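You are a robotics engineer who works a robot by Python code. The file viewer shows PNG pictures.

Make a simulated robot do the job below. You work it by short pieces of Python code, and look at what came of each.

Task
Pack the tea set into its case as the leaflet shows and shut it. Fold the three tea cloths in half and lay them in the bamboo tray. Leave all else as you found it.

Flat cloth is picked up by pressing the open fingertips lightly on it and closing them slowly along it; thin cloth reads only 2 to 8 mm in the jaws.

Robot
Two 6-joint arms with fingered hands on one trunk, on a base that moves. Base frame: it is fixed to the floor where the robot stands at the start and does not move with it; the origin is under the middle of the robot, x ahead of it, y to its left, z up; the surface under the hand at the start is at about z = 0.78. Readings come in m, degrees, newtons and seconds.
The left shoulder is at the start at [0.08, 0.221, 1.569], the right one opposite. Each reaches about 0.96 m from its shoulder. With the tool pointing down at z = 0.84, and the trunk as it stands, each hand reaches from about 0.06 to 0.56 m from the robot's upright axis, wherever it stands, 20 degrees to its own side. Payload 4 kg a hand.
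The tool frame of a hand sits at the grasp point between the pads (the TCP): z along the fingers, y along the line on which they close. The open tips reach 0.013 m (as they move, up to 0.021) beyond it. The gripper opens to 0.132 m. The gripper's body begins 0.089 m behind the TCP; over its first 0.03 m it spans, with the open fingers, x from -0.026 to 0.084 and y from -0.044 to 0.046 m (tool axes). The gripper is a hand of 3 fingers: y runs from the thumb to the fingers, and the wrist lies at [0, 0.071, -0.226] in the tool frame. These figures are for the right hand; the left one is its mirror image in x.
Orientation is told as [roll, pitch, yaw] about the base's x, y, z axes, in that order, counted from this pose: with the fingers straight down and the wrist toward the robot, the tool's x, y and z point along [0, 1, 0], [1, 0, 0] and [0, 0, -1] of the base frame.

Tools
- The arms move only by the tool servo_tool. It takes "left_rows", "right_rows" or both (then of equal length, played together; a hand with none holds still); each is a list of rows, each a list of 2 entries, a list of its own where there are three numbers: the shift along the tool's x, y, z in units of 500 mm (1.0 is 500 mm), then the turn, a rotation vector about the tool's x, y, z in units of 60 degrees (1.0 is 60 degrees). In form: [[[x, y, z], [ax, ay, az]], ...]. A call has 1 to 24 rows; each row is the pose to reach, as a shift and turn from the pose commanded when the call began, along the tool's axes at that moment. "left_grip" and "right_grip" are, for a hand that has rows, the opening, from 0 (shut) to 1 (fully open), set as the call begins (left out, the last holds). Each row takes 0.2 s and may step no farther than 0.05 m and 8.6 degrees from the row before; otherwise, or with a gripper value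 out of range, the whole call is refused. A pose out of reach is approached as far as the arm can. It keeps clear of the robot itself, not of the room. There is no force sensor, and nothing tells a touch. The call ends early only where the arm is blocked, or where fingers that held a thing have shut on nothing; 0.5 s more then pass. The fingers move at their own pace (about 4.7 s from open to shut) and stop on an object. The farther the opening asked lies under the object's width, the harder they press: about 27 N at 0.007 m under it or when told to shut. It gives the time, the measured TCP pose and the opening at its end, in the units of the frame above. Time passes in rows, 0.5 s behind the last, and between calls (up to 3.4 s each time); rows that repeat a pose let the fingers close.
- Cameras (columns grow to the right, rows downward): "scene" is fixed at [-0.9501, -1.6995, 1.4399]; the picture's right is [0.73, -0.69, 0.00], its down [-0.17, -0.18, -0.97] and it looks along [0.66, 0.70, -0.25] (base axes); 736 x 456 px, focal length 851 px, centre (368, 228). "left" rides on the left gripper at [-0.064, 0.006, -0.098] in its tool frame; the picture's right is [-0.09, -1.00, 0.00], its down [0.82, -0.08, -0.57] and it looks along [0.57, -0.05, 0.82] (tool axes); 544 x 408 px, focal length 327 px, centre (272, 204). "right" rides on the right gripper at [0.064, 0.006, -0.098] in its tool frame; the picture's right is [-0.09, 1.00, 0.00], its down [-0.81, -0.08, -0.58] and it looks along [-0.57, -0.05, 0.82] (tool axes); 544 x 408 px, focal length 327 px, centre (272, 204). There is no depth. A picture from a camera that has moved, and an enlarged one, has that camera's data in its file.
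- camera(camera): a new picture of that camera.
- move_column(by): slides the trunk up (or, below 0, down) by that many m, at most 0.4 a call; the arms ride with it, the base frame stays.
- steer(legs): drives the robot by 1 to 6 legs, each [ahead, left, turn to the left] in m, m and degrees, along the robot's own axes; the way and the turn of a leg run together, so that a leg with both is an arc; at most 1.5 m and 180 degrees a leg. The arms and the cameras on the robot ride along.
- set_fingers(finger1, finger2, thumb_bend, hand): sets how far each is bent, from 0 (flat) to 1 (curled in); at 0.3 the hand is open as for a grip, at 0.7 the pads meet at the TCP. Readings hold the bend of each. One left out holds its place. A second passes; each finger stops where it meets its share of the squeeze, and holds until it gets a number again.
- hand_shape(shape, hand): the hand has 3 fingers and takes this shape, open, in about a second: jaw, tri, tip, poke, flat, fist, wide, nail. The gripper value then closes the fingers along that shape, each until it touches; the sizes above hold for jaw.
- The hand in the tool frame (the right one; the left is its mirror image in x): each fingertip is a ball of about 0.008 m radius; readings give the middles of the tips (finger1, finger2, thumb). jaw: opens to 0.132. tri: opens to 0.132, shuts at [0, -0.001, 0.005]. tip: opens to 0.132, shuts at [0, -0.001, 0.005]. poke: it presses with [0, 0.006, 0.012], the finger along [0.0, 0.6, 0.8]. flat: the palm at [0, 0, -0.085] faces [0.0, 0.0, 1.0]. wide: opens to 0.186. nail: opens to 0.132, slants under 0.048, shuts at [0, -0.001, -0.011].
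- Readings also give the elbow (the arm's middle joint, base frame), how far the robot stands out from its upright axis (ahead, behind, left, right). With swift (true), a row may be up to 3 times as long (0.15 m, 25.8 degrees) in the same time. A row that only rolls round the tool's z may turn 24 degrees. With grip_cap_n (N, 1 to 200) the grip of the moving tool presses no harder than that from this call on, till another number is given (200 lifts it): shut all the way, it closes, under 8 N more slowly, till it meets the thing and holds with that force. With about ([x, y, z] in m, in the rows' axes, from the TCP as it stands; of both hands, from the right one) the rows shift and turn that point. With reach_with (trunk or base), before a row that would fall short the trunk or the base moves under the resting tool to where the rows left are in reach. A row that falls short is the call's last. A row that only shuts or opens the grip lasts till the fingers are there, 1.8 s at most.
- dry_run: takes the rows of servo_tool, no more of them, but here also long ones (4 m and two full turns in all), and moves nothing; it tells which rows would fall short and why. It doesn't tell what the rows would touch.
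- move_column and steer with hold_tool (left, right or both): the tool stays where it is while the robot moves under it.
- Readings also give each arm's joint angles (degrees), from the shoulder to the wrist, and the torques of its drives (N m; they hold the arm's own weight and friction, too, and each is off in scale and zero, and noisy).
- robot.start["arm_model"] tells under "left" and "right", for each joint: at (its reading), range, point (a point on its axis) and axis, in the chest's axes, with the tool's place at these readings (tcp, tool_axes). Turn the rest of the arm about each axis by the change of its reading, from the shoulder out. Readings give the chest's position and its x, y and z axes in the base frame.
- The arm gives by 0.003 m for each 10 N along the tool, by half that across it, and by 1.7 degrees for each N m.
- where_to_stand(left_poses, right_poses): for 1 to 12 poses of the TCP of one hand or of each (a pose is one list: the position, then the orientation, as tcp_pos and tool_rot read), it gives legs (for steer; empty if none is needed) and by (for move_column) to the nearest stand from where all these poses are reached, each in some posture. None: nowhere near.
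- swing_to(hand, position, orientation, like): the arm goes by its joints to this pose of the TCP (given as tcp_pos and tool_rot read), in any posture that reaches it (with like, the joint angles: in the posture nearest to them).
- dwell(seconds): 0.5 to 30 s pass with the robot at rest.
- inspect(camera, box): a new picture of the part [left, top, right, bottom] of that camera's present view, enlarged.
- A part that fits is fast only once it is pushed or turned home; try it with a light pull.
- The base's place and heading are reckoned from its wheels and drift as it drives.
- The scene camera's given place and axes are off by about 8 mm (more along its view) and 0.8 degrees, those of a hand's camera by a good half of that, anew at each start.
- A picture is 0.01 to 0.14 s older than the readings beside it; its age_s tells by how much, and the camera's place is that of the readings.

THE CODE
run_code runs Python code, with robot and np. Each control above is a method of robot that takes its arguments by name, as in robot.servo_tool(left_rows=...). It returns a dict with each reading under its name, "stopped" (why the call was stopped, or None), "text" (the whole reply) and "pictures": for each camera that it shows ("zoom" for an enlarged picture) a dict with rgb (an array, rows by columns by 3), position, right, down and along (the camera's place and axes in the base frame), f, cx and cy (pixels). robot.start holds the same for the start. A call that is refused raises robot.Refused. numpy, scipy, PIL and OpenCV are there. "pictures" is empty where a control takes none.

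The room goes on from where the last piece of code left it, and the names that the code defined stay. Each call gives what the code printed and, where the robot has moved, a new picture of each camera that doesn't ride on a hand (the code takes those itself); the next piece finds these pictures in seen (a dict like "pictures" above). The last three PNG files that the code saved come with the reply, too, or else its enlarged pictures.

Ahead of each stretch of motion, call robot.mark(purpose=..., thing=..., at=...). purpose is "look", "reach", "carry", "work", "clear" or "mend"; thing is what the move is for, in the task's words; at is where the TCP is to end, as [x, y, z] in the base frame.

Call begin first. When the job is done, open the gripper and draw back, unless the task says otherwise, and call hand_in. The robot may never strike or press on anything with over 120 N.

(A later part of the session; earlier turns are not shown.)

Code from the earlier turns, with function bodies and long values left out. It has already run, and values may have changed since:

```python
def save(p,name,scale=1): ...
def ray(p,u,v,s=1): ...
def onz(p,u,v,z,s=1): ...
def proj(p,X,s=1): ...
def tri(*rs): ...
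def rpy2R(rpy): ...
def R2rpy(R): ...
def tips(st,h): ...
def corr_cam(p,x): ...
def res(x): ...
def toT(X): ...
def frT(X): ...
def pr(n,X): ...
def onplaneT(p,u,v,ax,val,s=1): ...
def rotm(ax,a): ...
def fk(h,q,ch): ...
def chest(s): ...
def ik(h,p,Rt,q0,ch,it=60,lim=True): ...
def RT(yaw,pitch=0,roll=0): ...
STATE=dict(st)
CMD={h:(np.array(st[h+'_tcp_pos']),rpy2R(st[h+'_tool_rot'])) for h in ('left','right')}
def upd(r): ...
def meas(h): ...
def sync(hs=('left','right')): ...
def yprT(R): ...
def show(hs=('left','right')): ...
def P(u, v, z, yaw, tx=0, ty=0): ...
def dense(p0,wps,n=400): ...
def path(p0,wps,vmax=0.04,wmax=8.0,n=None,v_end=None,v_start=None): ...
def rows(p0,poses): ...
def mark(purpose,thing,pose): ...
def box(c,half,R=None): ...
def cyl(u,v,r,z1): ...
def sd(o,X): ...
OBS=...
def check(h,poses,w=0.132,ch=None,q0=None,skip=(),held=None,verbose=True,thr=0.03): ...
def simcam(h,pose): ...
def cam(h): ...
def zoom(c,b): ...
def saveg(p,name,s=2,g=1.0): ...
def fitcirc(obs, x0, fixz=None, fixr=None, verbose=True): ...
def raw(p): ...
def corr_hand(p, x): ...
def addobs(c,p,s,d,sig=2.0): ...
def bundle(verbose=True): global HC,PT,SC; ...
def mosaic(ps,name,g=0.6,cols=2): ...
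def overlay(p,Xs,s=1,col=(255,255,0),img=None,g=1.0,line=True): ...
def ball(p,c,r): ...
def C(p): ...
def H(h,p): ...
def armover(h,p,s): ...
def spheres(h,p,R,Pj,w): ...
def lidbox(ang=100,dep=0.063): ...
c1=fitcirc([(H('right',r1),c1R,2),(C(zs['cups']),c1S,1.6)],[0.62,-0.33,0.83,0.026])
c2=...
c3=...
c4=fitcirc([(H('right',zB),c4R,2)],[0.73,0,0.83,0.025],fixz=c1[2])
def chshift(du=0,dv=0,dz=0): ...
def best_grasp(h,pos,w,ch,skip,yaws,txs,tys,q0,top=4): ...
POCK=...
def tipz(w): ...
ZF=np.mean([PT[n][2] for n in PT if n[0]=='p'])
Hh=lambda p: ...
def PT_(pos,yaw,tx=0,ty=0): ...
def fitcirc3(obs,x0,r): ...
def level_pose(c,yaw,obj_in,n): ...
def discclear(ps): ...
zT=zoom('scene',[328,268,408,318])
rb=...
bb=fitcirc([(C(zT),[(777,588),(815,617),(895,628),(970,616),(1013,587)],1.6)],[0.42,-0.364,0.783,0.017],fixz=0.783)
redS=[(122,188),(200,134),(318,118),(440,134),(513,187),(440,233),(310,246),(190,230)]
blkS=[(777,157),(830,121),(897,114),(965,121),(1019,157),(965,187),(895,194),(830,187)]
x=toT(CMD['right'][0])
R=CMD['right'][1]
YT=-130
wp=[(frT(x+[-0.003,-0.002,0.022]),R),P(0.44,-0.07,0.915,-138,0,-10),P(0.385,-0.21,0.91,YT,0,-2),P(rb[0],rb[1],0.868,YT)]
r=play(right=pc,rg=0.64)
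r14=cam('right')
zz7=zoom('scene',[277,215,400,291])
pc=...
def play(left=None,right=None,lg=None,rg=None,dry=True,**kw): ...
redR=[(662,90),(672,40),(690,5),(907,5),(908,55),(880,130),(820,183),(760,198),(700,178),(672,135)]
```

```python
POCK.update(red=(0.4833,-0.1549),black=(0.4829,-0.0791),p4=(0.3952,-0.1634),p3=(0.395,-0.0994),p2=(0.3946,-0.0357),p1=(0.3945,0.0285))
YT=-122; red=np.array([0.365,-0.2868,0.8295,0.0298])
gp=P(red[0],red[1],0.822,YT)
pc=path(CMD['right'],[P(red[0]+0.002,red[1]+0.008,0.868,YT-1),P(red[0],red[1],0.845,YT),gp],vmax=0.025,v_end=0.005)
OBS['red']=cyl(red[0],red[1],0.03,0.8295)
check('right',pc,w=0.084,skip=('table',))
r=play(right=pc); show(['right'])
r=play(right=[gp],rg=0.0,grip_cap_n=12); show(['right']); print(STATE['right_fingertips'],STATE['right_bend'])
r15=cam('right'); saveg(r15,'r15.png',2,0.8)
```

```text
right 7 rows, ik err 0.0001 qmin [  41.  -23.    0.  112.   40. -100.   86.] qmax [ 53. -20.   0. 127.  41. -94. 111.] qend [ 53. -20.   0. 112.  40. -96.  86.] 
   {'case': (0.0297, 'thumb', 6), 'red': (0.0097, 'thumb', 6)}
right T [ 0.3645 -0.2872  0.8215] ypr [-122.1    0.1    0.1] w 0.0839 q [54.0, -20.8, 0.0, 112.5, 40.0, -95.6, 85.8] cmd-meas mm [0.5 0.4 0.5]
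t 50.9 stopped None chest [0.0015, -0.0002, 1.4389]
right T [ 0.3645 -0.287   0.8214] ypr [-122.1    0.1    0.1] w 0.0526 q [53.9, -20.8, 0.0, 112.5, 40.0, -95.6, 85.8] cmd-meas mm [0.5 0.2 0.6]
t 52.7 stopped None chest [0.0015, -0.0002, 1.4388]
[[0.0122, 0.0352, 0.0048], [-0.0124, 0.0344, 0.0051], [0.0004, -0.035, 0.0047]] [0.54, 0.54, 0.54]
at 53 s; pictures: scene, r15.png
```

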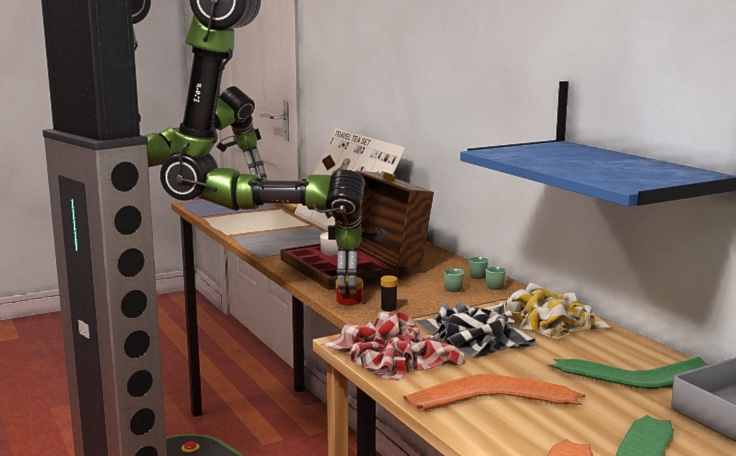

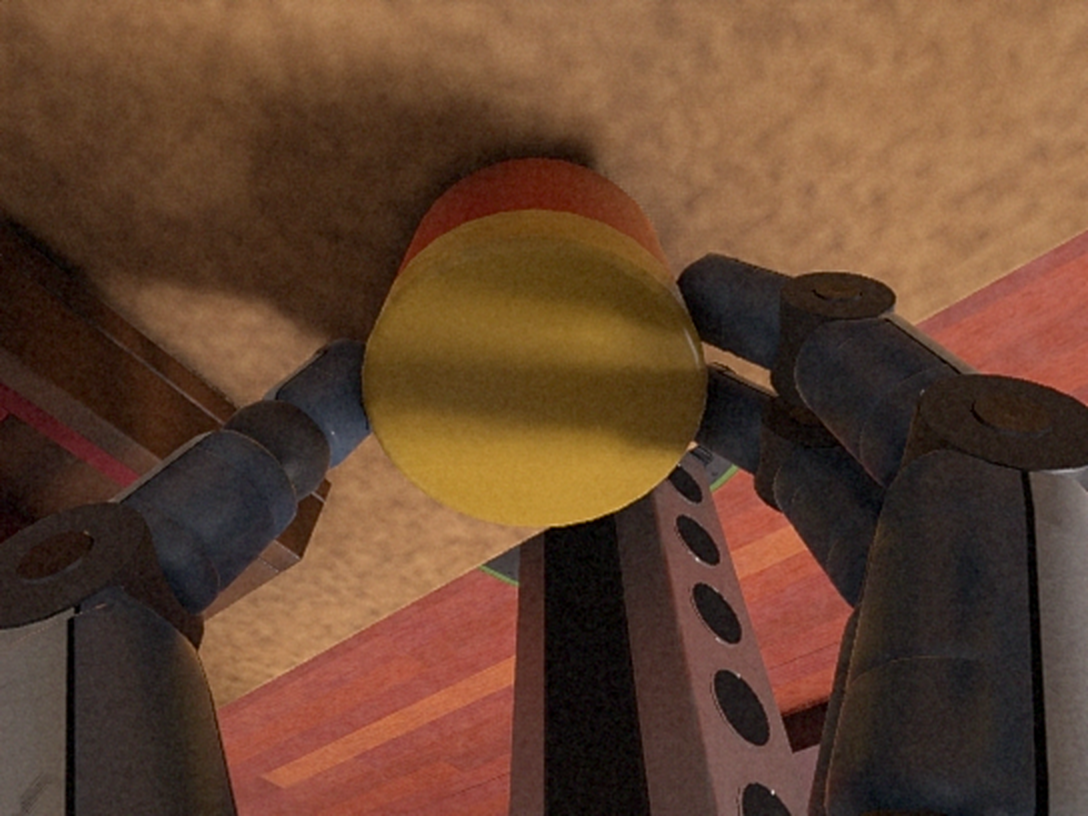

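```python
redH=[(362,375),(380,305),(440,252),(530,235),(630,252),(685,305),(707,380),(690,450),(630,505),(540,527),(450,505),(385,450)]
rh=fitcirc([(Hh(r15),redH,2)],red,fixr=0.0295); x,R=meas('right'); off=toT(frT(rh[:3])-x); print(off)
OBS.pop('red')
for dz in (0.04,0.06,0.08):
    ch=chshift(0,0,dz); print('--',dz)
    for o in best_grasp('right',[c4[0],c4[1],0.815],0.065,ch,('table','c4'),[-125,-135,-145,-155],[0],[0,5,10],[0,30,0,50,20,-50,140],3): print('c4',o)
    for nme,c in dict(c2=c2,c3=c3,c1=c1).items():
        for o in best_grasp('right',[c[0],c[1],0.815],0.065,ch,('table',nme),[-125,-135,-145,-155,-165,-175],[0],[0],[20,30,0,50,20,-50,120],2): print(nme,o)
    for nme in('p1','p2','p3','p4'):
        for o in best_grasp('right',[*POCK[nme],0.826],0.06,ch,('table',),[-130],[0],[0],[0,-10,0,100,20,-50,140],1): print(nme,o[-1], fk('right',o[-1],ch)[2][3])
```

```text
[ 0.3658 -0.2898  0.8307  0.0295] rms mm 0.4
[ 0.0013 -0.0028  0.0093]
-- 0.04
c4 (0.0094, -155, 0, 0, [('wall', 0.0094, 'thumb'), ('catch', 0.01, 'fore'), ('lid', 0.0115, 'wrist')], [-2.0, 35.0, 0.0, 36.0, 10.0, -31.0, 166.0])
c4 (0.0088, -145, 0, 0, [('wall', 0.0088, 'cam'), ('catch', 0.0132, 'fore'), ('lid', 0.0142, 'wrist')], [-1.0, 36.0, 0.0, 34.0, 22.0, -33.0, 146.0])
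c4 (0.0075, -145, 0, 5, [('catch', 0.0075, 'fore'), ('lid', 0.0087, 'wrist'), ('wall', 0.0149, 'cam')], [-3.0, 34.0, 0.0, 37.0, 13.0, -32.0, 152.0])
c2 (0.0127, -155, 0, 0, [('wall', 0.0127, 'thumb'), ('c3', 0.0254, 'finger'), ('c1', 0.0423, 'finger')], [28.0, 31.0, 0.0, 43.0, 34.0, -46.0, 124.0])
c2 (0.0121, -145, 0, 0, [('wall', 0.0121, 'cam'), ('c3', 0.0184, 'finger'), ('c1', 0.0402, 'finger')], [29.0, 33.0, 0.0, 39.0, 39.0, -51.0, 112.0])
c3 (0.0244, -155, 0, 0, [('wall', 0.0244, 'thumb'), ('c1', 0.0311, 'finger'), ('c2', 0.0369, 'thumb')], [37.0, 35.0, 0.0, 36.0, 39.0, -48.0, 112.0])
c3 (0.0239, -145, 0, 0, [('wall', 0.0239, 'cam'), ('c2', 0.0294, 'thumb'), ('c1', 0.0374, 'finger')], [38.0, 39.0, 0.0, 29.0, 43.0, -52.0, 100.0])
c1 (0.0489, -125, 0, 0, [('c2', 0.0489, 'thumb'), ('shelf', 0.0601, 'wrist'), ('c3', 0.0639, 'thumb')], [39.0, 19.0, 0.0, 62.0, 41.0, -76.0, 92.0])
c1 (0.0444, -135, 0, 0, [('c2', 0.0444, 'thumb'), ('c3', 0.0564, 'thumb'), ('shelf', 0.0664, 'wrist')], [39.0, 16.0, 0.0, 66.0, 40.0, -71.0, 101.0])
p1 [-22.0, -16.0, 0.0, 104.0, 11.0, -49.0, 163.0] [ 0.0162 -0.2443  1.1083]
p2 [-10.0, -21.0, 0.0, 108.0, 20.0, -51.0, 147.0] [-0.0193 -0.2364  1.1155]
p3 [5.0, -24.0, 0.0, 109.0, 30.0, -57.0, 130.0] [-0.0393 -0.2089  1.1211]
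p4 [22.0, -24.0, 0.0, 110.0, 36.0, -66.0, 114.0] [-0.0312 -0.1751  1.1211]
-- 0.06
c4 (0.0094, -155, 0, 0, [('wall', 0.0094, 'thumb'), ('lid', 0.0115, 'wrist'), ('catch', 0.0185, 'fore')], [-2.0, 40.0, 0.0, 22.0, 13.0, -23.0, 162.0])
c4 (0.0088, -145, 0, 0, [('wall', 0.0088, 'cam'), ('lid', 0.0142, 'wrist'), ('catch', 0.0236, 'fore')], [-1.0, 43.0, 0.0, 16.0, 31.0, -24.0, 137.0])
c4 (0.0087, -145, 0, 5, [('lid', 0.0087, 'wrist'), ('wall', 0.0149, 'cam'), ('catch', 0.0151, 'fore')], [-3.0, 39.0, 0.0, 25.0, 17.0, -25.0, 148.0])
c2 (0.0127, -155, 0, 0, [('wall', 0.0127, 'thumb'), ('c3', 0.0254, 'finger'), ('c1', 0.0423, 'finger')], [28.0, 34.0, 0.0, 35.0, 37.0, -41.0, 119.0])
c2 (0.0121, -145, 0, 0, [('wall', 0.0121, 'cam'), ('c3', 0.0184, 'finger'), ('c1', 0.0402, 'finger')], [29.0, 37.0, 0.0, 28.0, 43.0, -45.0, 105.0])
c3 (0.0244, -155, 0, 0, [('wall', 0.0244, 'thumb'), ('c1', 0.0311, 'finger'), ('c2', 0.0369, 'thumb')], [37.0, 40.0, 0.0, 22.0, 45.0, -42.0, 104.0])
c3 (0.0217, -165, 0, 0, [('wall', 0.0217, 'thumb'), ('c1', 0.0261, 'finger'), ('c2', 0.0445, 'thumb')], [36.0, 36.0, 0.0, 30.0, 38.0, -38.0, 120.0])
c1 (0.0489, -125, 0, 0, [('c2', 0.0489, 'thumb'), ('shelf', 0.0601, 'wrist'), ('c3', 0.0639, 'thumb')], [39.0, 20.0, 0.0, 57.0, 41.0, -73.0, 90.0])
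c1 (0.0444, -135, 0, 0, [('c2', 0.0444, 'thumb'), ('c3', 0.0564, 'thumb'), ('shelf', 0.0664, 'wrist')], [39.0, 17.0, 0.0, 61.0, 41.0, -68.0, 98.0])
p1 [-22.0, -16.0, 0.0, 100.0, 11.0, -46.0, 162.0] [ 0.0162 -0.2443  1.1283]
p2 [-10.0, -20.0, 0.0, 104.0, 21.0, -48.0, 146.0] [-0.013  -0.2353  1.1338]
p3 [5.0, -23.0, 0.0, 106.0, 31.0, -54.0, 128.0] [-0.033  -0.2095  1.1391]
p4 [22.0, -24.0, 0.0, 106.0, 37.0, -63.0, 112.0] [-0.0312 -0.1751  1.1411]
-- 0.08
c2 (0.0127, -155, 0, 0, [('wall', 0.0127, 'thumb'), ('c3', 0.0254, 'finger'), ('c1', 0.0423, 'finger')], [28.0, 40.0, 0.0, 18.0, 46.0, -33.0, 108.0])
c2 (0.0099, -165, 0, 0, [('wall', 0.0099, 'thumb'), ('c3', 0.0331, 'finger'), ('c1', 0.0401, 'finger')], [27.0, 36.0, 0.0, 27.0, 35.0, -30.0, 128.0])
c3 (0.0203, -175, 0, 0, [('wall', 0.0203, 'thumb'), ('c1', 0.023, 'finger'), ('c2', 0.0519, 'thumb')], [35.0, 41.0, 0.0, 17.0, 38.0, -26.0, 125.0])
c1 (0.0489, -125, 0, 0, [('c2', 0.0489, 'thumb'), ('shelf', 0.0601, 'wrist'), ('c3', 0.0639, 'thumb')], [39.0, 21.0, 0.0, 51.0, 42.0, -70.0, 86.0])
c1 (0.0444, -135, 0, 0, [('c2', 0.0444, 'thumb'), ('c3', 0.0564, 'thumb'), ('shelf', 0.0664, 'wrist')], [39.0, 19.0, 0.0, 55.0, 42.0, -64.0, 95.0])
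p1 [-22.0, -15.0, 0.0, 96.0, 12.0, -42.0, 161.0] [ 0.0222 -0.2419  1.1472]
p2 [-10.0, -20.0, 0.0, 100.0, 23.0, -45.0, 144.0] [-0.013  -0.2353  1.1538]
p3 [5.0, -22.0, 0.0, 102.0, 32.0, -51.0, 126.0] [-0.0267 -0.2101  1.1572]
p4 [22.0, -23.0, 0.0, 102.0, 38.0, -61.0, 110.0] [-0.0253 -0.1774  1.1591]
at 53 s; pictures: none, as the robot has not moved
```

```python
tgt=(POCK['red'][0]-off[0],POCK['red'][1]-off[1])
mark('carry','red tea tin',P(*tgt,0.8325,YT))
r=upd(robot.move_column(by=0.045)); sync()
pc=path(CMD['right'],[P(0.42,-0.215,0.872,YT),P(tgt[0]-0.006,tgt[1]-0.005,0.866,YT),P(*tgt,0.856,YT)],vmax=0.03,v_end=0.005)
check('right',pc,w=0.06,held=(0.03,0.0415),skip=('table',))
r=play(right=pc); show(['right'])
r16=cam('right'); saveg(r16,'r16.png',2,0.7)
zz8=zoom('scene',[325,235,405,285]); saveg(zz8,'zz8.png',1.6,0.7)
```

```text
right 9 rows, ik err 0.0001 qmin [ 19. -20.   0. 102.  36. -94.  89.] qmax [ 50. -10.   0. 113.  40. -74. 114.] qend [ 19. -10.   0. 102.  36. -74. 114.] 
   {'lid': (0.0145, 'cam', 8), 'case': (0.003, 'held', 8)}
right T [ 0.4825 -0.1521  0.8556] ypr [-122.2   -0.1    0. ] w 0.0526 q [18.5, -10.9, 0.0, 102.8, 36.0, -73.6, 113.9] cmd-meas mm [-0.5  0.1  0.4]
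t 56.5 stopped None chest [0.002, -0.0003, 1.4836]
at 56 s; pictures: scene, r16.png, zz8.png
```

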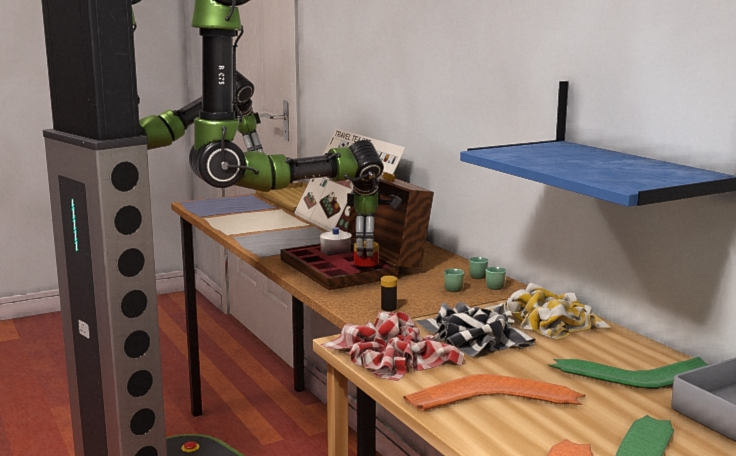

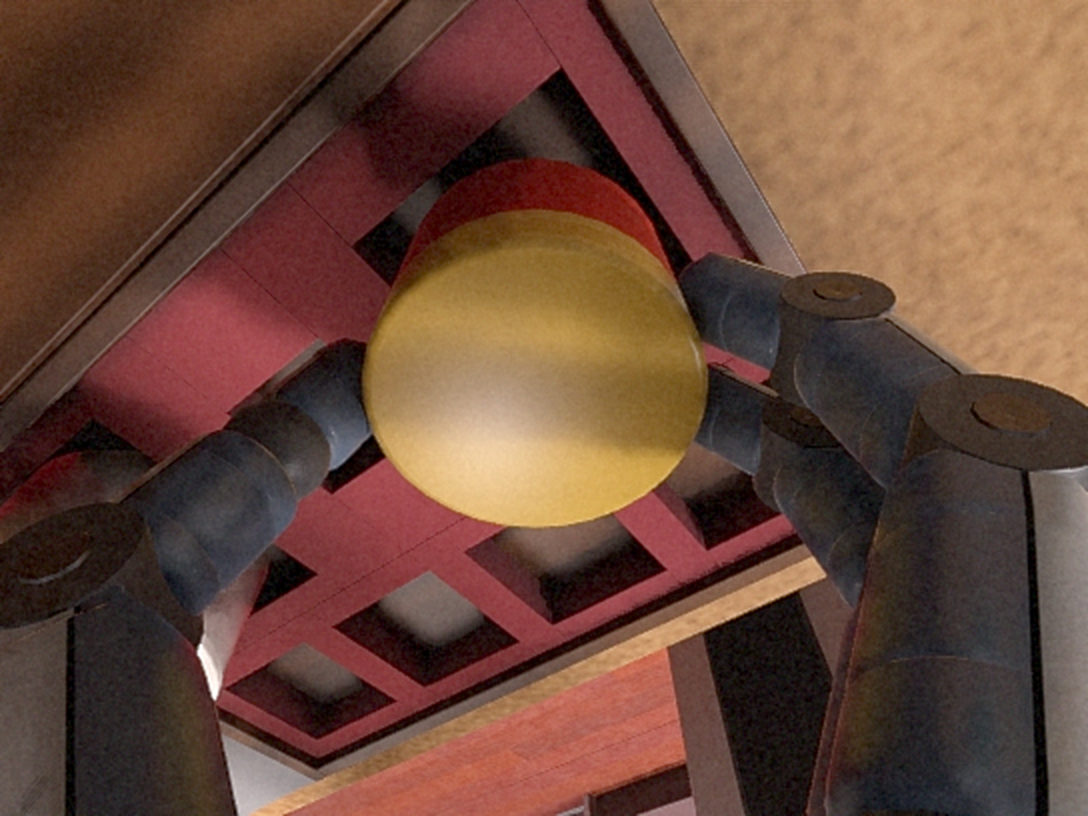

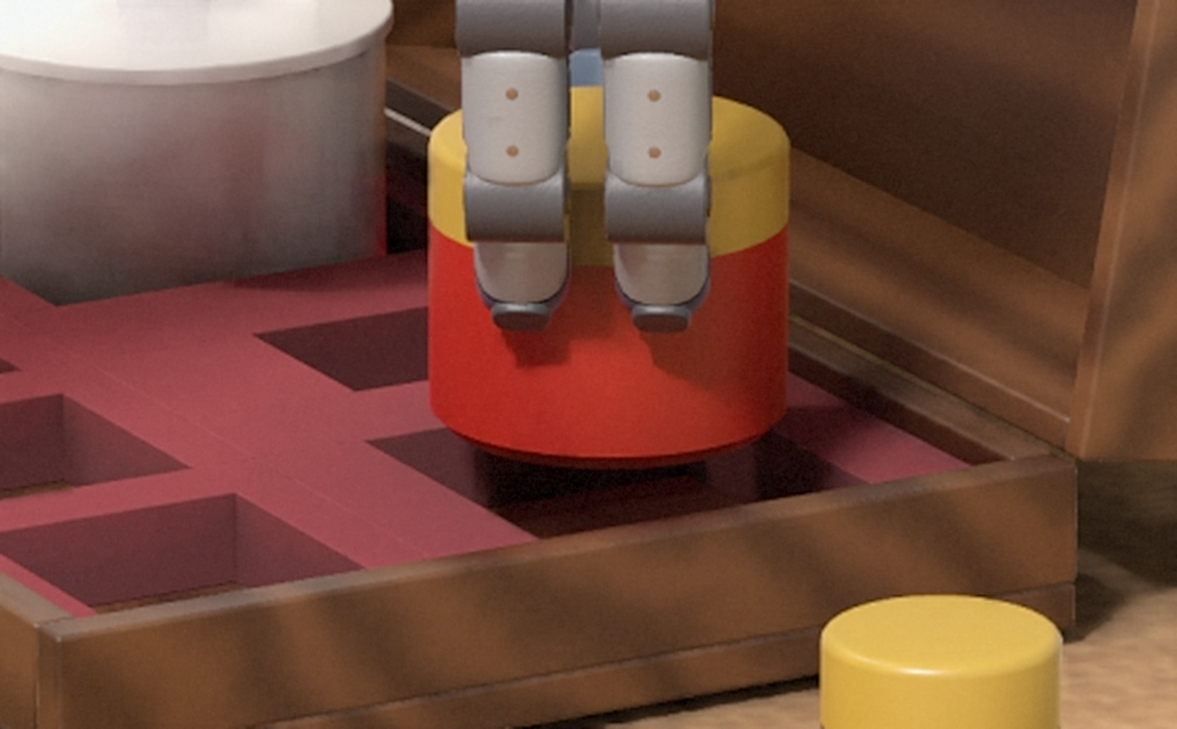

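```python
for n,uv in dict(redBR=(561,68),redBL=(352,245),p3FR=(668,569),p3FL=(551,624),p3BL=(465,552),p2BR=(428,570),p2FR=(520,640),p2FL=(423,686),p2BL=(334,627),p1BR=(303,642),p1FR=(394,700),p1FL=(316,739),p1BL=(223,689)).items(): print(n,toT(onz(Hh(r16),*uv,ZF,2)))
fitcirc([(Hh(r16),[(402,270),(450,228),(535,209),(620,230),(668,268)],2),(C(zz8),[(430,224),(465,244),(585,265),(720,255),(787,224)],1.6)],[0.483,-0.155,0.85,0.03],fixr=0.0298)
fitcirc([(Hh(r16),[(425,217),(470,173),(535,158),(600,174),(645,215)],2),(C(zz8),[(432,405),(470,438),(540,454),(610,458),(700,449),(760,430),(786,405)],1.6)],[0.483,-0.155,0.82,0.03],fixr=0.0298)
```

```text
redBR [ 0.5149 -0.1856  0.807 ]
redBL [ 0.515  -0.1238  0.807 ]
p3FR [ 0.3715 -0.1239  0.807 ]
p3FL [ 0.3724 -0.075   0.807 ]
p3BL [ 0.4198 -0.0753  0.807 ]
p2BR [ 0.4209 -0.0597  0.807 ]
p2FR [ 0.372  -0.0603  0.807 ]
p2FL [ 0.3727 -0.0116  0.807 ]
p2BL [ 0.4195 -0.0119  0.807 ]
p1BR [0.4206 0.0038 0.807 ]
p1FR [0.3728 0.0044 0.807 ]
p1FL [0.3723 0.0517 0.807 ]
p1BL [0.42   0.0521 0.807 ]
[ 0.4826 -0.1542  0.8507  0.0298] rms mm 0.33
[ 0.4825 -0.1539  0.8177  0.0298] rms mm 0.21
at 56 s; pictures: none, as the robot has not moved
```

```python
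sync(['right']); x=toT(CMD['right'][0])
dn=P(x[0]+0.0008,x[1]-0.0006,0.8320,YT)
r=play(right=path(CMD['right'],[P(x[0]+0.0008,x[1]-0.0006,0.851,YT),dn],vmax=0.006,v_end=0.003,v_start=0.004)); show(['right'])
r17=cam('right'); saveg(r17,'r17.png',2,0.7)
zz8=zoom('scene',[325,235,405,285]); saveg(zz8,'zz8.png',1.6,0.7)
```

```text
right T [ 0.4831 -0.152   0.8324] ypr [-121.7   -0.1   -0.1] w 0.0526 q [18.6, -10.3, 0.0, 98.4, 36.8, -70.9, 111.1] cmd-meas mm [ 0.1 -0.8 -0.4]
t 58.0 stopped None chest [0.0021, -0.0003, 1.4836]
at 58 s; pictures: scene, r17.png, zz8.png
```

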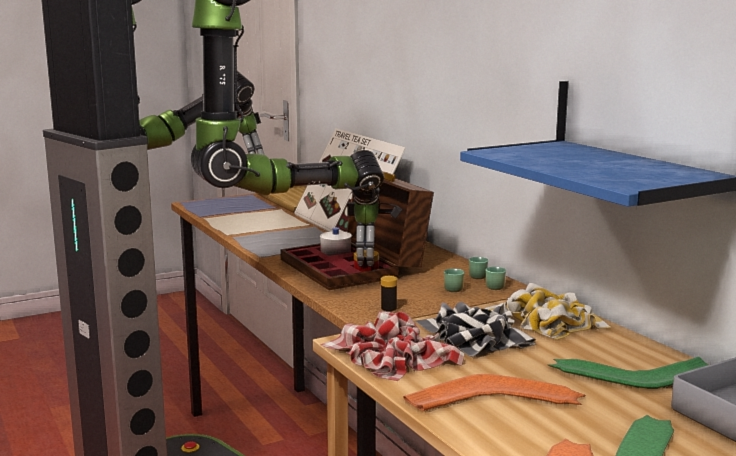

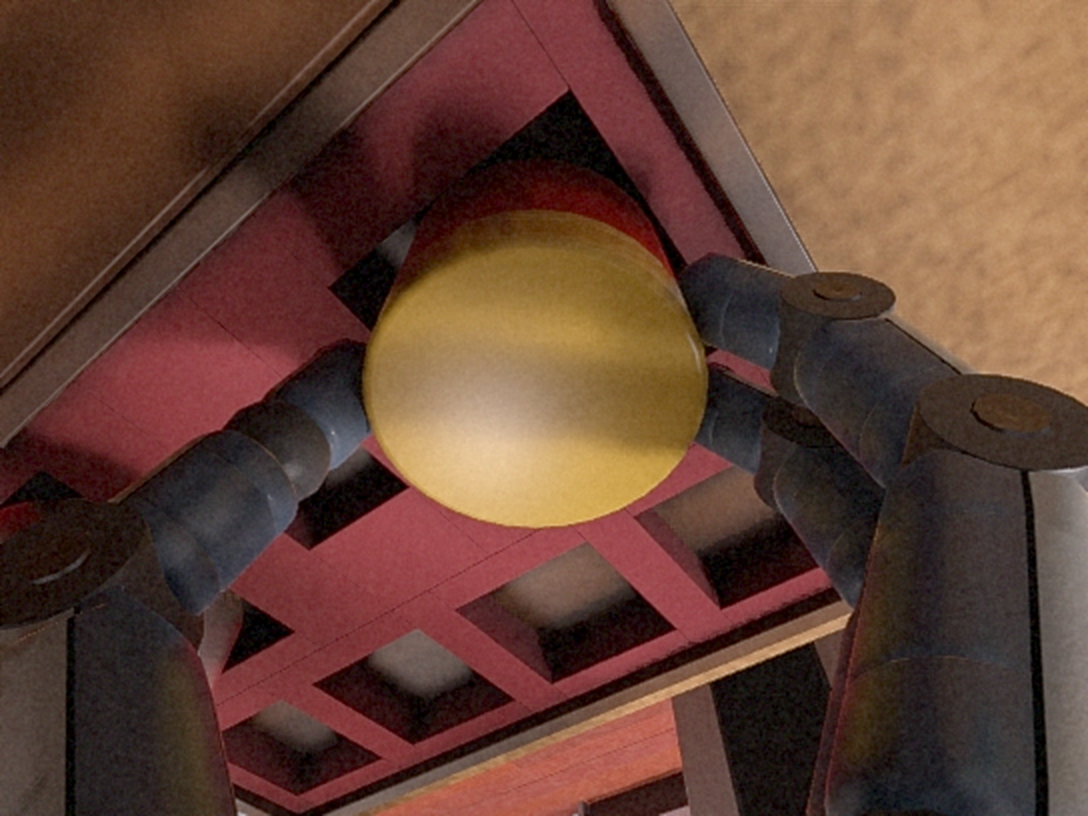

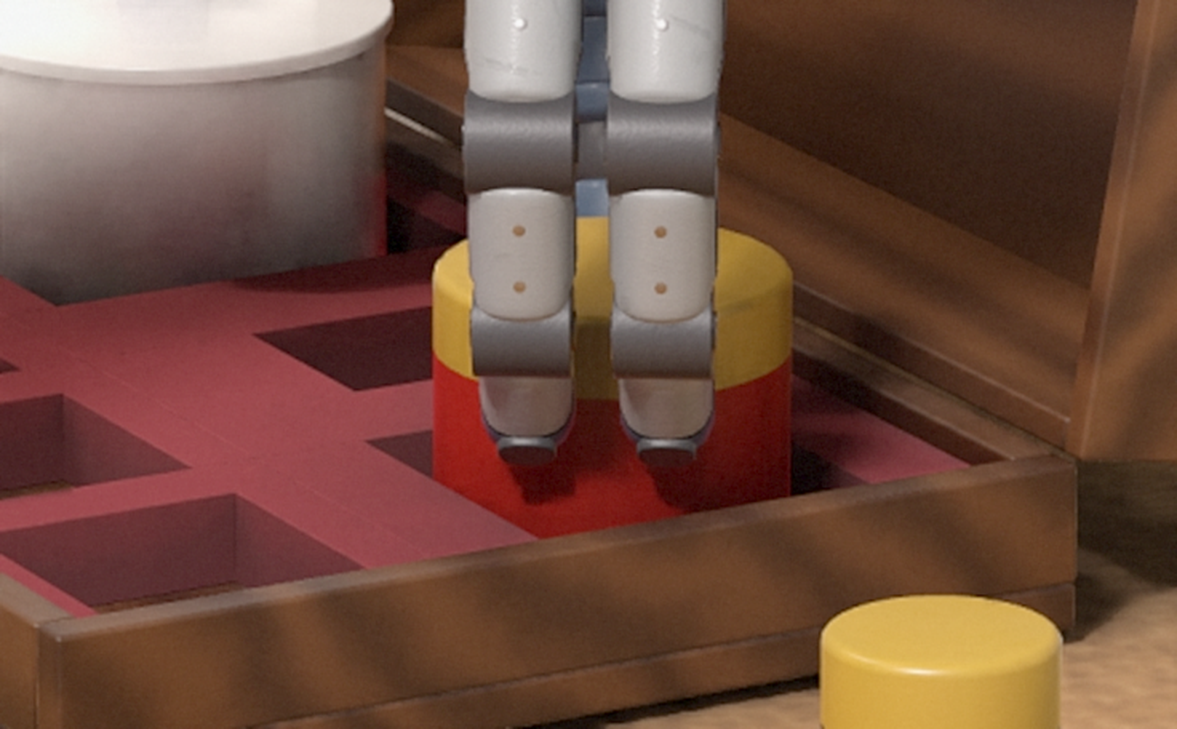

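```python
OBS['red']=cyl(0.4834,-0.1547,0.03,0.84)
blk=np.array([bb[0]-0.001,bb[1]-0.001,0.852,0.0179]); OBS['black']=cyl(blk[0],blk[1],0.018,0.852)
YB=-128
x=toT(CMD['right'][0])
wp=[P(x[0]-0.001,x[1]-0.002,0.866,YT),P(0.45,-0.27,0.90,-125),P(blk[0],blk[1],0.882,YB)]
pc=path(CMD['right'],wp,vmax=0.04,v_start=0.008,v_end=0.008)
check('right',pc,w=0.075,skip=('table',))
mark('clear','red tea tin',wp[0])
r=play(right=[CMD['right']],rg=0.57); print(STATE['right_width'])
mark('reach','black tea tin',P(blk[0],blk[1],0.841,YB))
r=play(right=pc); show(['right'])
r18=cam('right'); saveg(r18,'r18.png',2,0.8)
```

```text
right 10 rows, ik err 0.0002 qmin [ 19. -12.   0. 100.  36. -99.  89.] qmax [ 60.  -6.   0. 110.  40. -72. 114.] qend [ 60.  -6.   0. 103.  40. -99.  89.] 
   {'lid': (0.0114, 'cam', 0), 'case': (0.0186, 'thumb', 0), 'black': (0.0253, 'finger', 7), 'red': (0.0074, 'finger', 0)}
0.0742
right T [ 0.4169 -0.3754  0.8822] ypr [-127.7   -0.1   -0.1] w 0.0745 q [60.0, -6.8, 0.0, 103.5, 40.3, -99.7, 88.7] cmd-meas mm [-0.3 -0.2 -0.2]
t 61.9 stopped None chest [0.0017, -0.0006, 1.4836]
at 62 s; pictures: scene, r18.png
```

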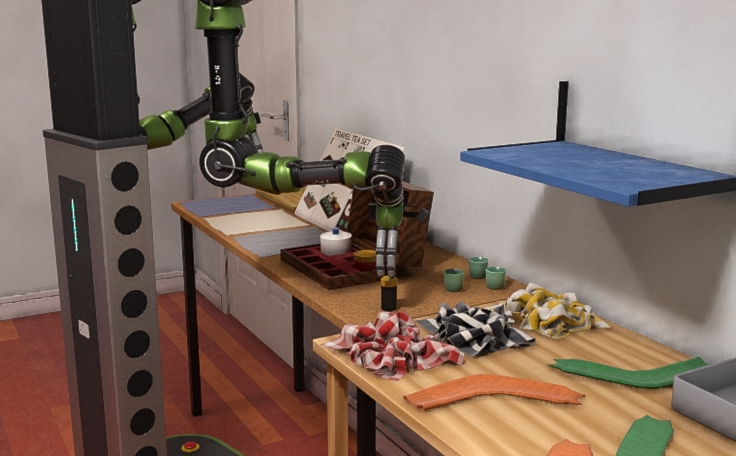

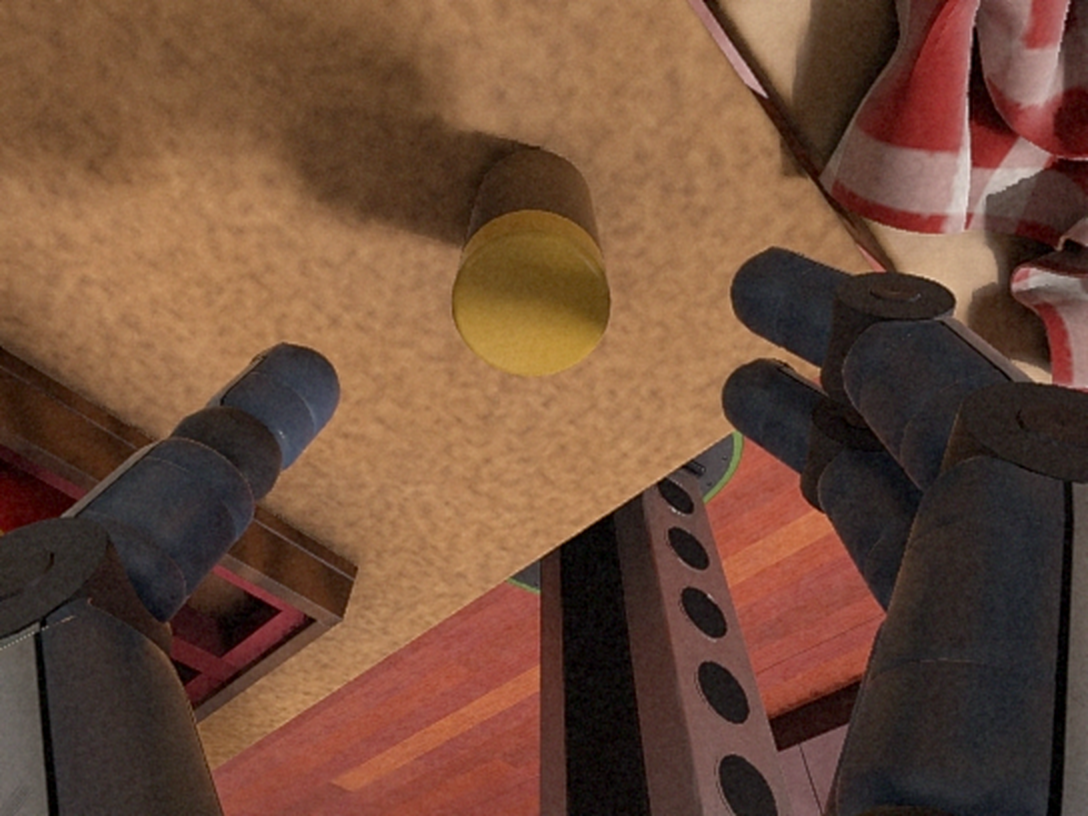

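```python
blkR=[(452,300),(474,249),(530,229),(588,249),(611,302),(590,353),(532,377),(474,353)]
b1=fitcirc([(Hh(r18),blkR,2),(C(zT),blkS,1.6)],blk); b2=fitcirc([(Hh(r18),blkR,2)],blk,fixr=0.0178)
def grasp_pose(c,z,yaw,yoff):
    p,R=P(c[0],c[1],z,yaw); return (p-R[:,1]*yoff,R)
sync(['right'])
gp=grasp_pose((b1+b2)/2,0.8405,YB,0.002)
pc=path(CMD['right'],[(gp[0]+[0,0,0.025],gp[1]),gp],vmax=0.012,v_end=0.004)
r=play(right=pc,rg=0.42); show(['right'])
r=play(right=[gp],rg=0.0,grip_cap_n=10); show(['right']); print(STATE['right_fingertips'],STATE['right_bend'])
r19=cam('right'); saveg(r19,'r19.png',2,0.8)
```

```text
[ 0.417  -0.3761  0.852   0.018 ] rms mm 0.34
[ 0.4174 -0.3764  0.8522  0.0178] rms mm 0.2
right T [ 0.4185 -0.3745  0.8407] ypr [-128.    -0.1   -0.1] w 0.0554 q [59.7, -6.4, 0.0, 96.1, 39.8, -94.1, 84.7] cmd-meas mm [-0.1 -0.1 -0.2]
t 63.3 stopped None chest [0.0018, -0.0007, 1.4836]
right T [ 0.4185 -0.3745  0.8406] ypr [-128.     0.    -0.1] w 0.0281 q [59.7, -6.5, 0.0, 96.1, 39.8, -94.1, 84.6] cmd-meas mm [-0.1 -0.1 -0.1]
t 65.1 stopped None chest [0.0018, -0.0008, 1.4836]
[[0.0113, 0.0225, 0.0046], [-0.0113, 0.0232, 0.0062], [-0.0005, -0.0221, 0.0048]] [0.61, 0.61, 0.62]
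at 65 s; pictures: scene, r19.png
```

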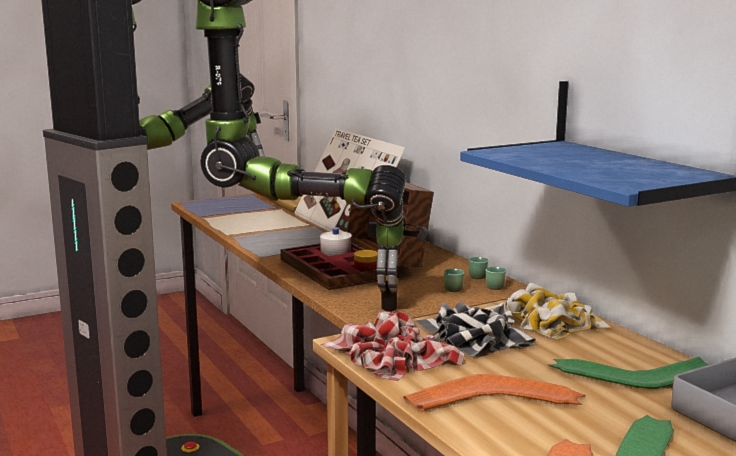

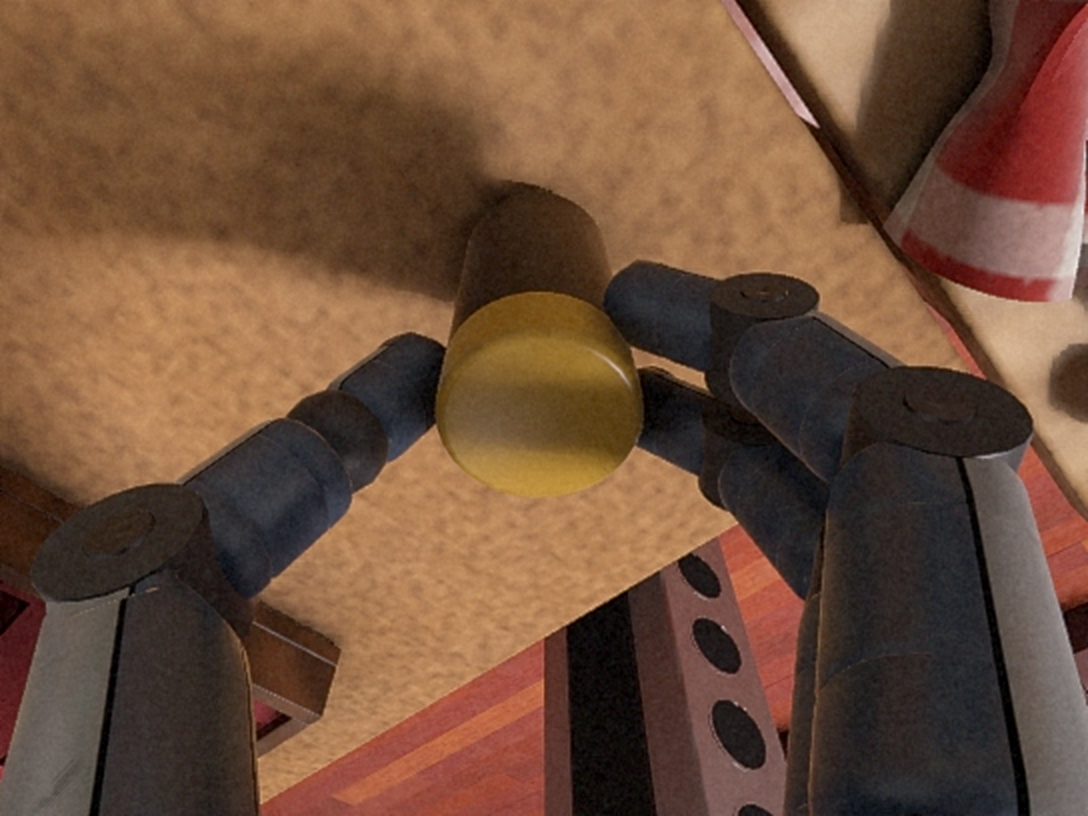

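```python
OBS.pop('black')
blkH=[(436,410),(465,355),(540,333),(612,356),(643,412),(615,470),(541,496),(467,470)]
bh=fitcirc([(Hh(r19),blkH,2)],blk,fixr=0.0178); x,R=meas('right'); off=toT(frT(bh[:3])-x); print(off)
tgt=(POCK['black'][0]-off[0],POCK['black'][1]-off[1]); x=toT(x)
wp=[P(x[0],x[1]+0.005,0.875,YB),P(0.42,-0.24,0.90,YB),P(0.435,-0.115,0.895,YB),P(tgt[0]-0.012,tgt[1]-0.001,0.884,YB),P(*tgt,0.874,YB)]
pc=path(CMD['right'],wp,vmax=0.035,v_start=0.006,v_end=0.005)
check('right',pc,w=0.03,held=(0.018,0.0605),skip=('table',))
mark('carry','black tea tin',P(*tgt,0.851,YB))
r=play(right=pc); show(['right'])
r20=cam('right'); saveg(r20,'r20.png',2,0.6)
zz8=zoom('scene',[315,222,400,275]); saveg(zz8,'zz8.png',1.6,0.6)
```

```text
[ 0.4158 -0.375   0.8495  0.0178] rms mm 0.24
[-0.0028 -0.0005  0.0089]
right 14 rows, ik err 0.0001 qmin [  4. -20.   0.  97.  28. -98.  86.] qmax [ 59.  -6.   0. 117.  40. -66. 135.] qend [  4. -10.   0. 105.  28. -66. 134.] 
   {'lid': (0.0187, 'cam', 13), 'case': (0.002, 'held', 13), 'red': (0.0087, 'held', 8)}
right T [ 0.4861 -0.0782  0.874 ] ypr [-128.    -0.1   -0.1] w 0.0281 q [4.2, -10.5, 0.0, 105.6, 27.8, -65.6, 133.9] cmd-meas mm [-0.4 -0.4  0. ]
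t 68.4 stopped None chest [0.0022, -0.0001, 1.4836]
at 68 s; pictures: scene, r20.png, zz8.png
```

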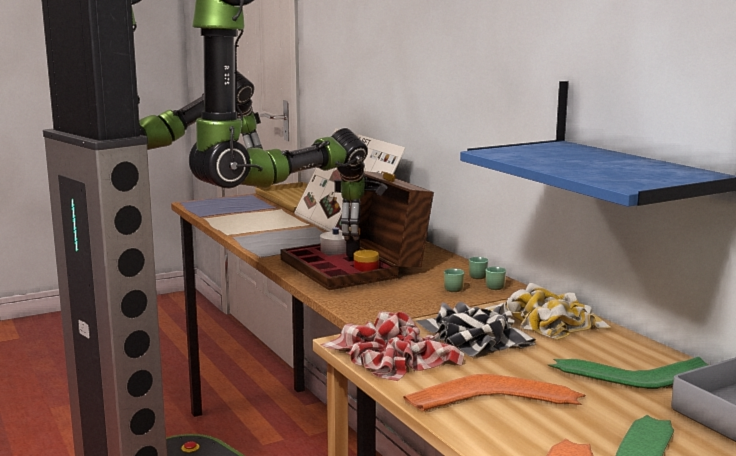

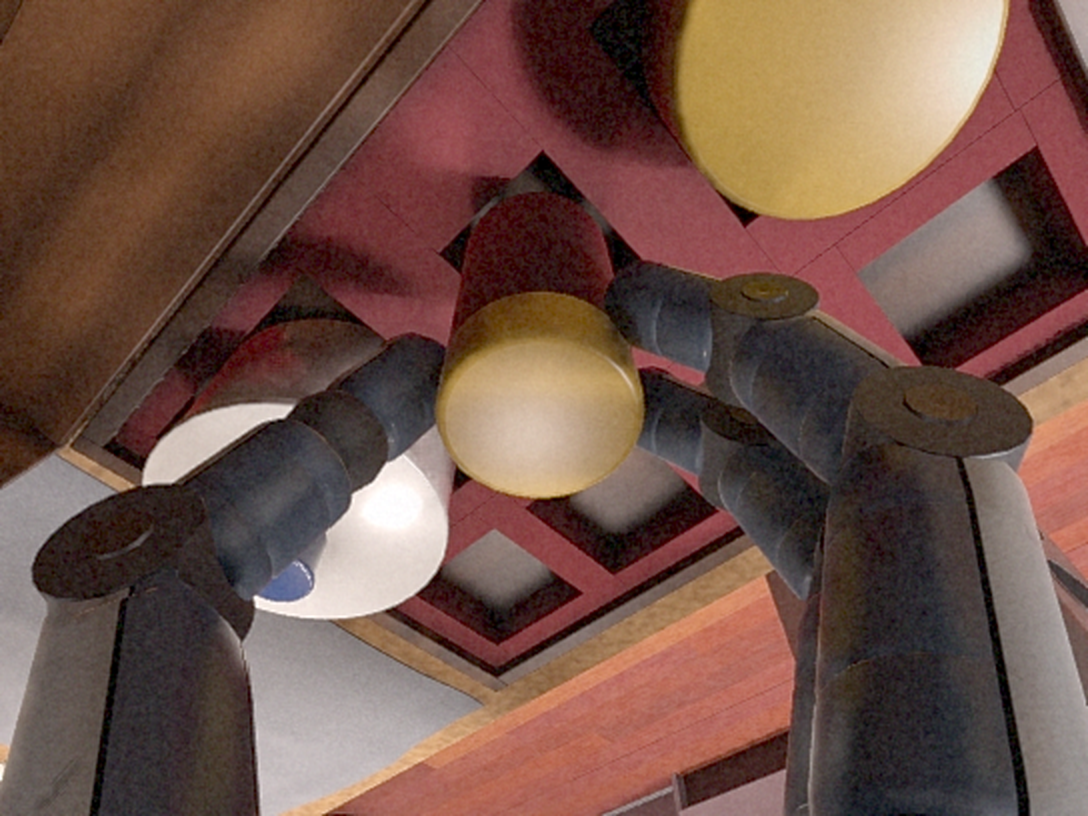

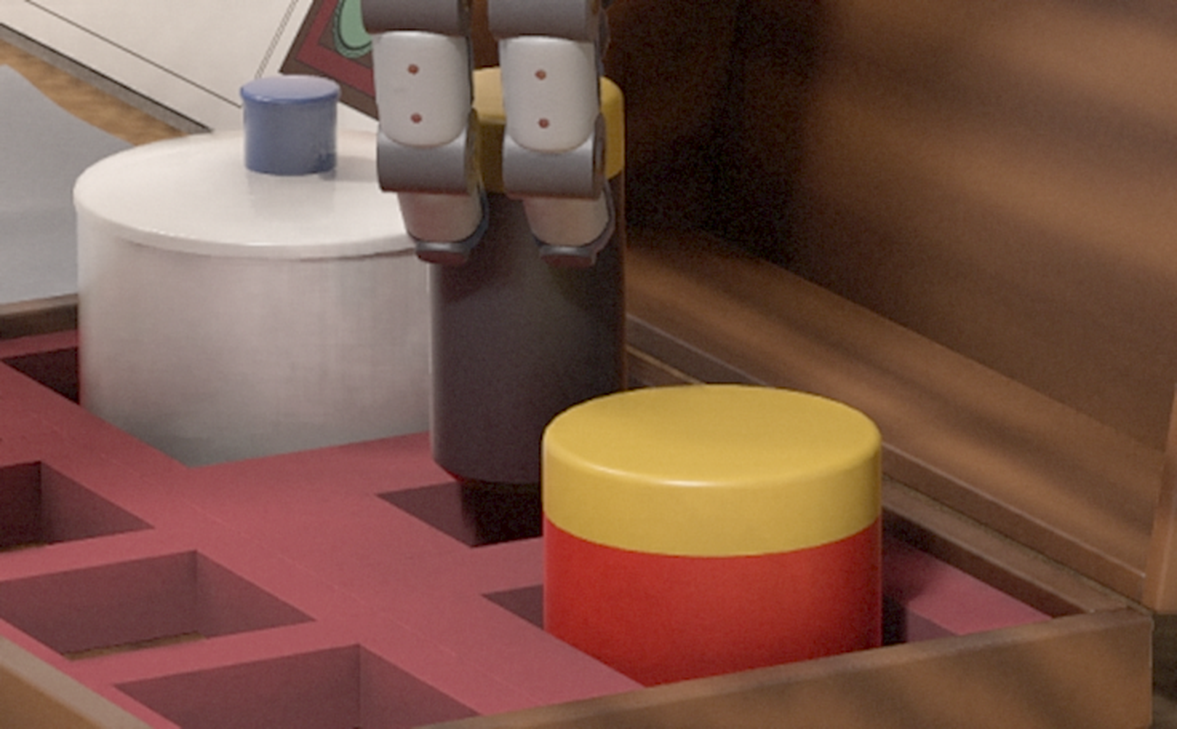

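```python
for n,uv in dict(bBR=(543,149),bBL=(438,254),p1BR=(495,528),p1FR=(584,593),p1FL=(497,646),p2FL=(614,575),p2BL=(526,508),p2FR=(719,510)).items(): print(n,toT(onz(Hh(r20),*uv,ZF,2)))
print(toT(onz(C(zz8),377,494,ZF,1.6)),toT(onz(C(zz8),472,548,ZF,1.6)))
ft_=fitcirc([(Hh(r20),[(470,240),(490,208),(540,192),(585,207),(607,245)],2),(C(zz8),[(433,452),(448,471),(490,481),(535,484)],1.6)],[0.483,-0.079,0.817,0.018],fixr=0.0178)
fitcirc([(Hh(r20),[(453,335),(485,303),(538,292),(590,305),(622,338)],2),(C(zz8),[(484,192),(500,194),(612,177),(624,167)],1.6)],[0.483,-0.079,0.87,0.018],fixr=0.0178)
```

```text
bBR [ 0.5026 -0.0981  0.807 ]
bBL [ 0.5024 -0.059   0.807 ]
p1BR [0.4197 0.004  0.807 ]
p1FR [0.3708 0.0044 0.807 ]
p1FL [0.3707 0.0532 0.807 ]
p2FL [ 0.3708 -0.0108  0.807 ]
p2BL [ 0.4191 -0.0109  0.807 ]
p2FR [ 0.3714 -0.0595  0.807 ]
[ 0.4641 -0.0598  0.807 ] [ 0.4639 -0.0977  0.807 ]
[ 0.4853 -0.08    0.817   0.0178] rms mm 0.14
[ 0.4848 -0.0792  0.8716  0.0178] rms mm 0.2
at 68 s; pictures: none, as the robot has not moved
```

```python
sync(['right']); x=toT(CMD['right'][0])
a=(x[0]-0.0021,x[1]+0.0012)
r=play(right=path(CMD['right'],[P(*a,0.8705,YB),P(*a,0.8508,YB)],vmax=0.006,v_end=0.003,v_start=0.003)); show(['right'])
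r21=cam('right'); saveg(r21,'r21.png',2,0.6)
zz8=zoom('scene',[315,222,400,275]); saveg(zz8,'zz8.png',1.6,0.6)
```

```text
right T [ 0.4844 -0.0772  0.8513] ypr [-128.     0.    -0.1] w 0.0281 q [4.0, -10.6, 0.0, 101.8, 28.5, -62.1, 132.1] cmd-meas mm [-0.4  0.2 -0.5]
t 70.2 stopped None chest [0.002, -0.0001, 1.4836]
at 70 s; pictures: scene, r21.png, zz8.png
```

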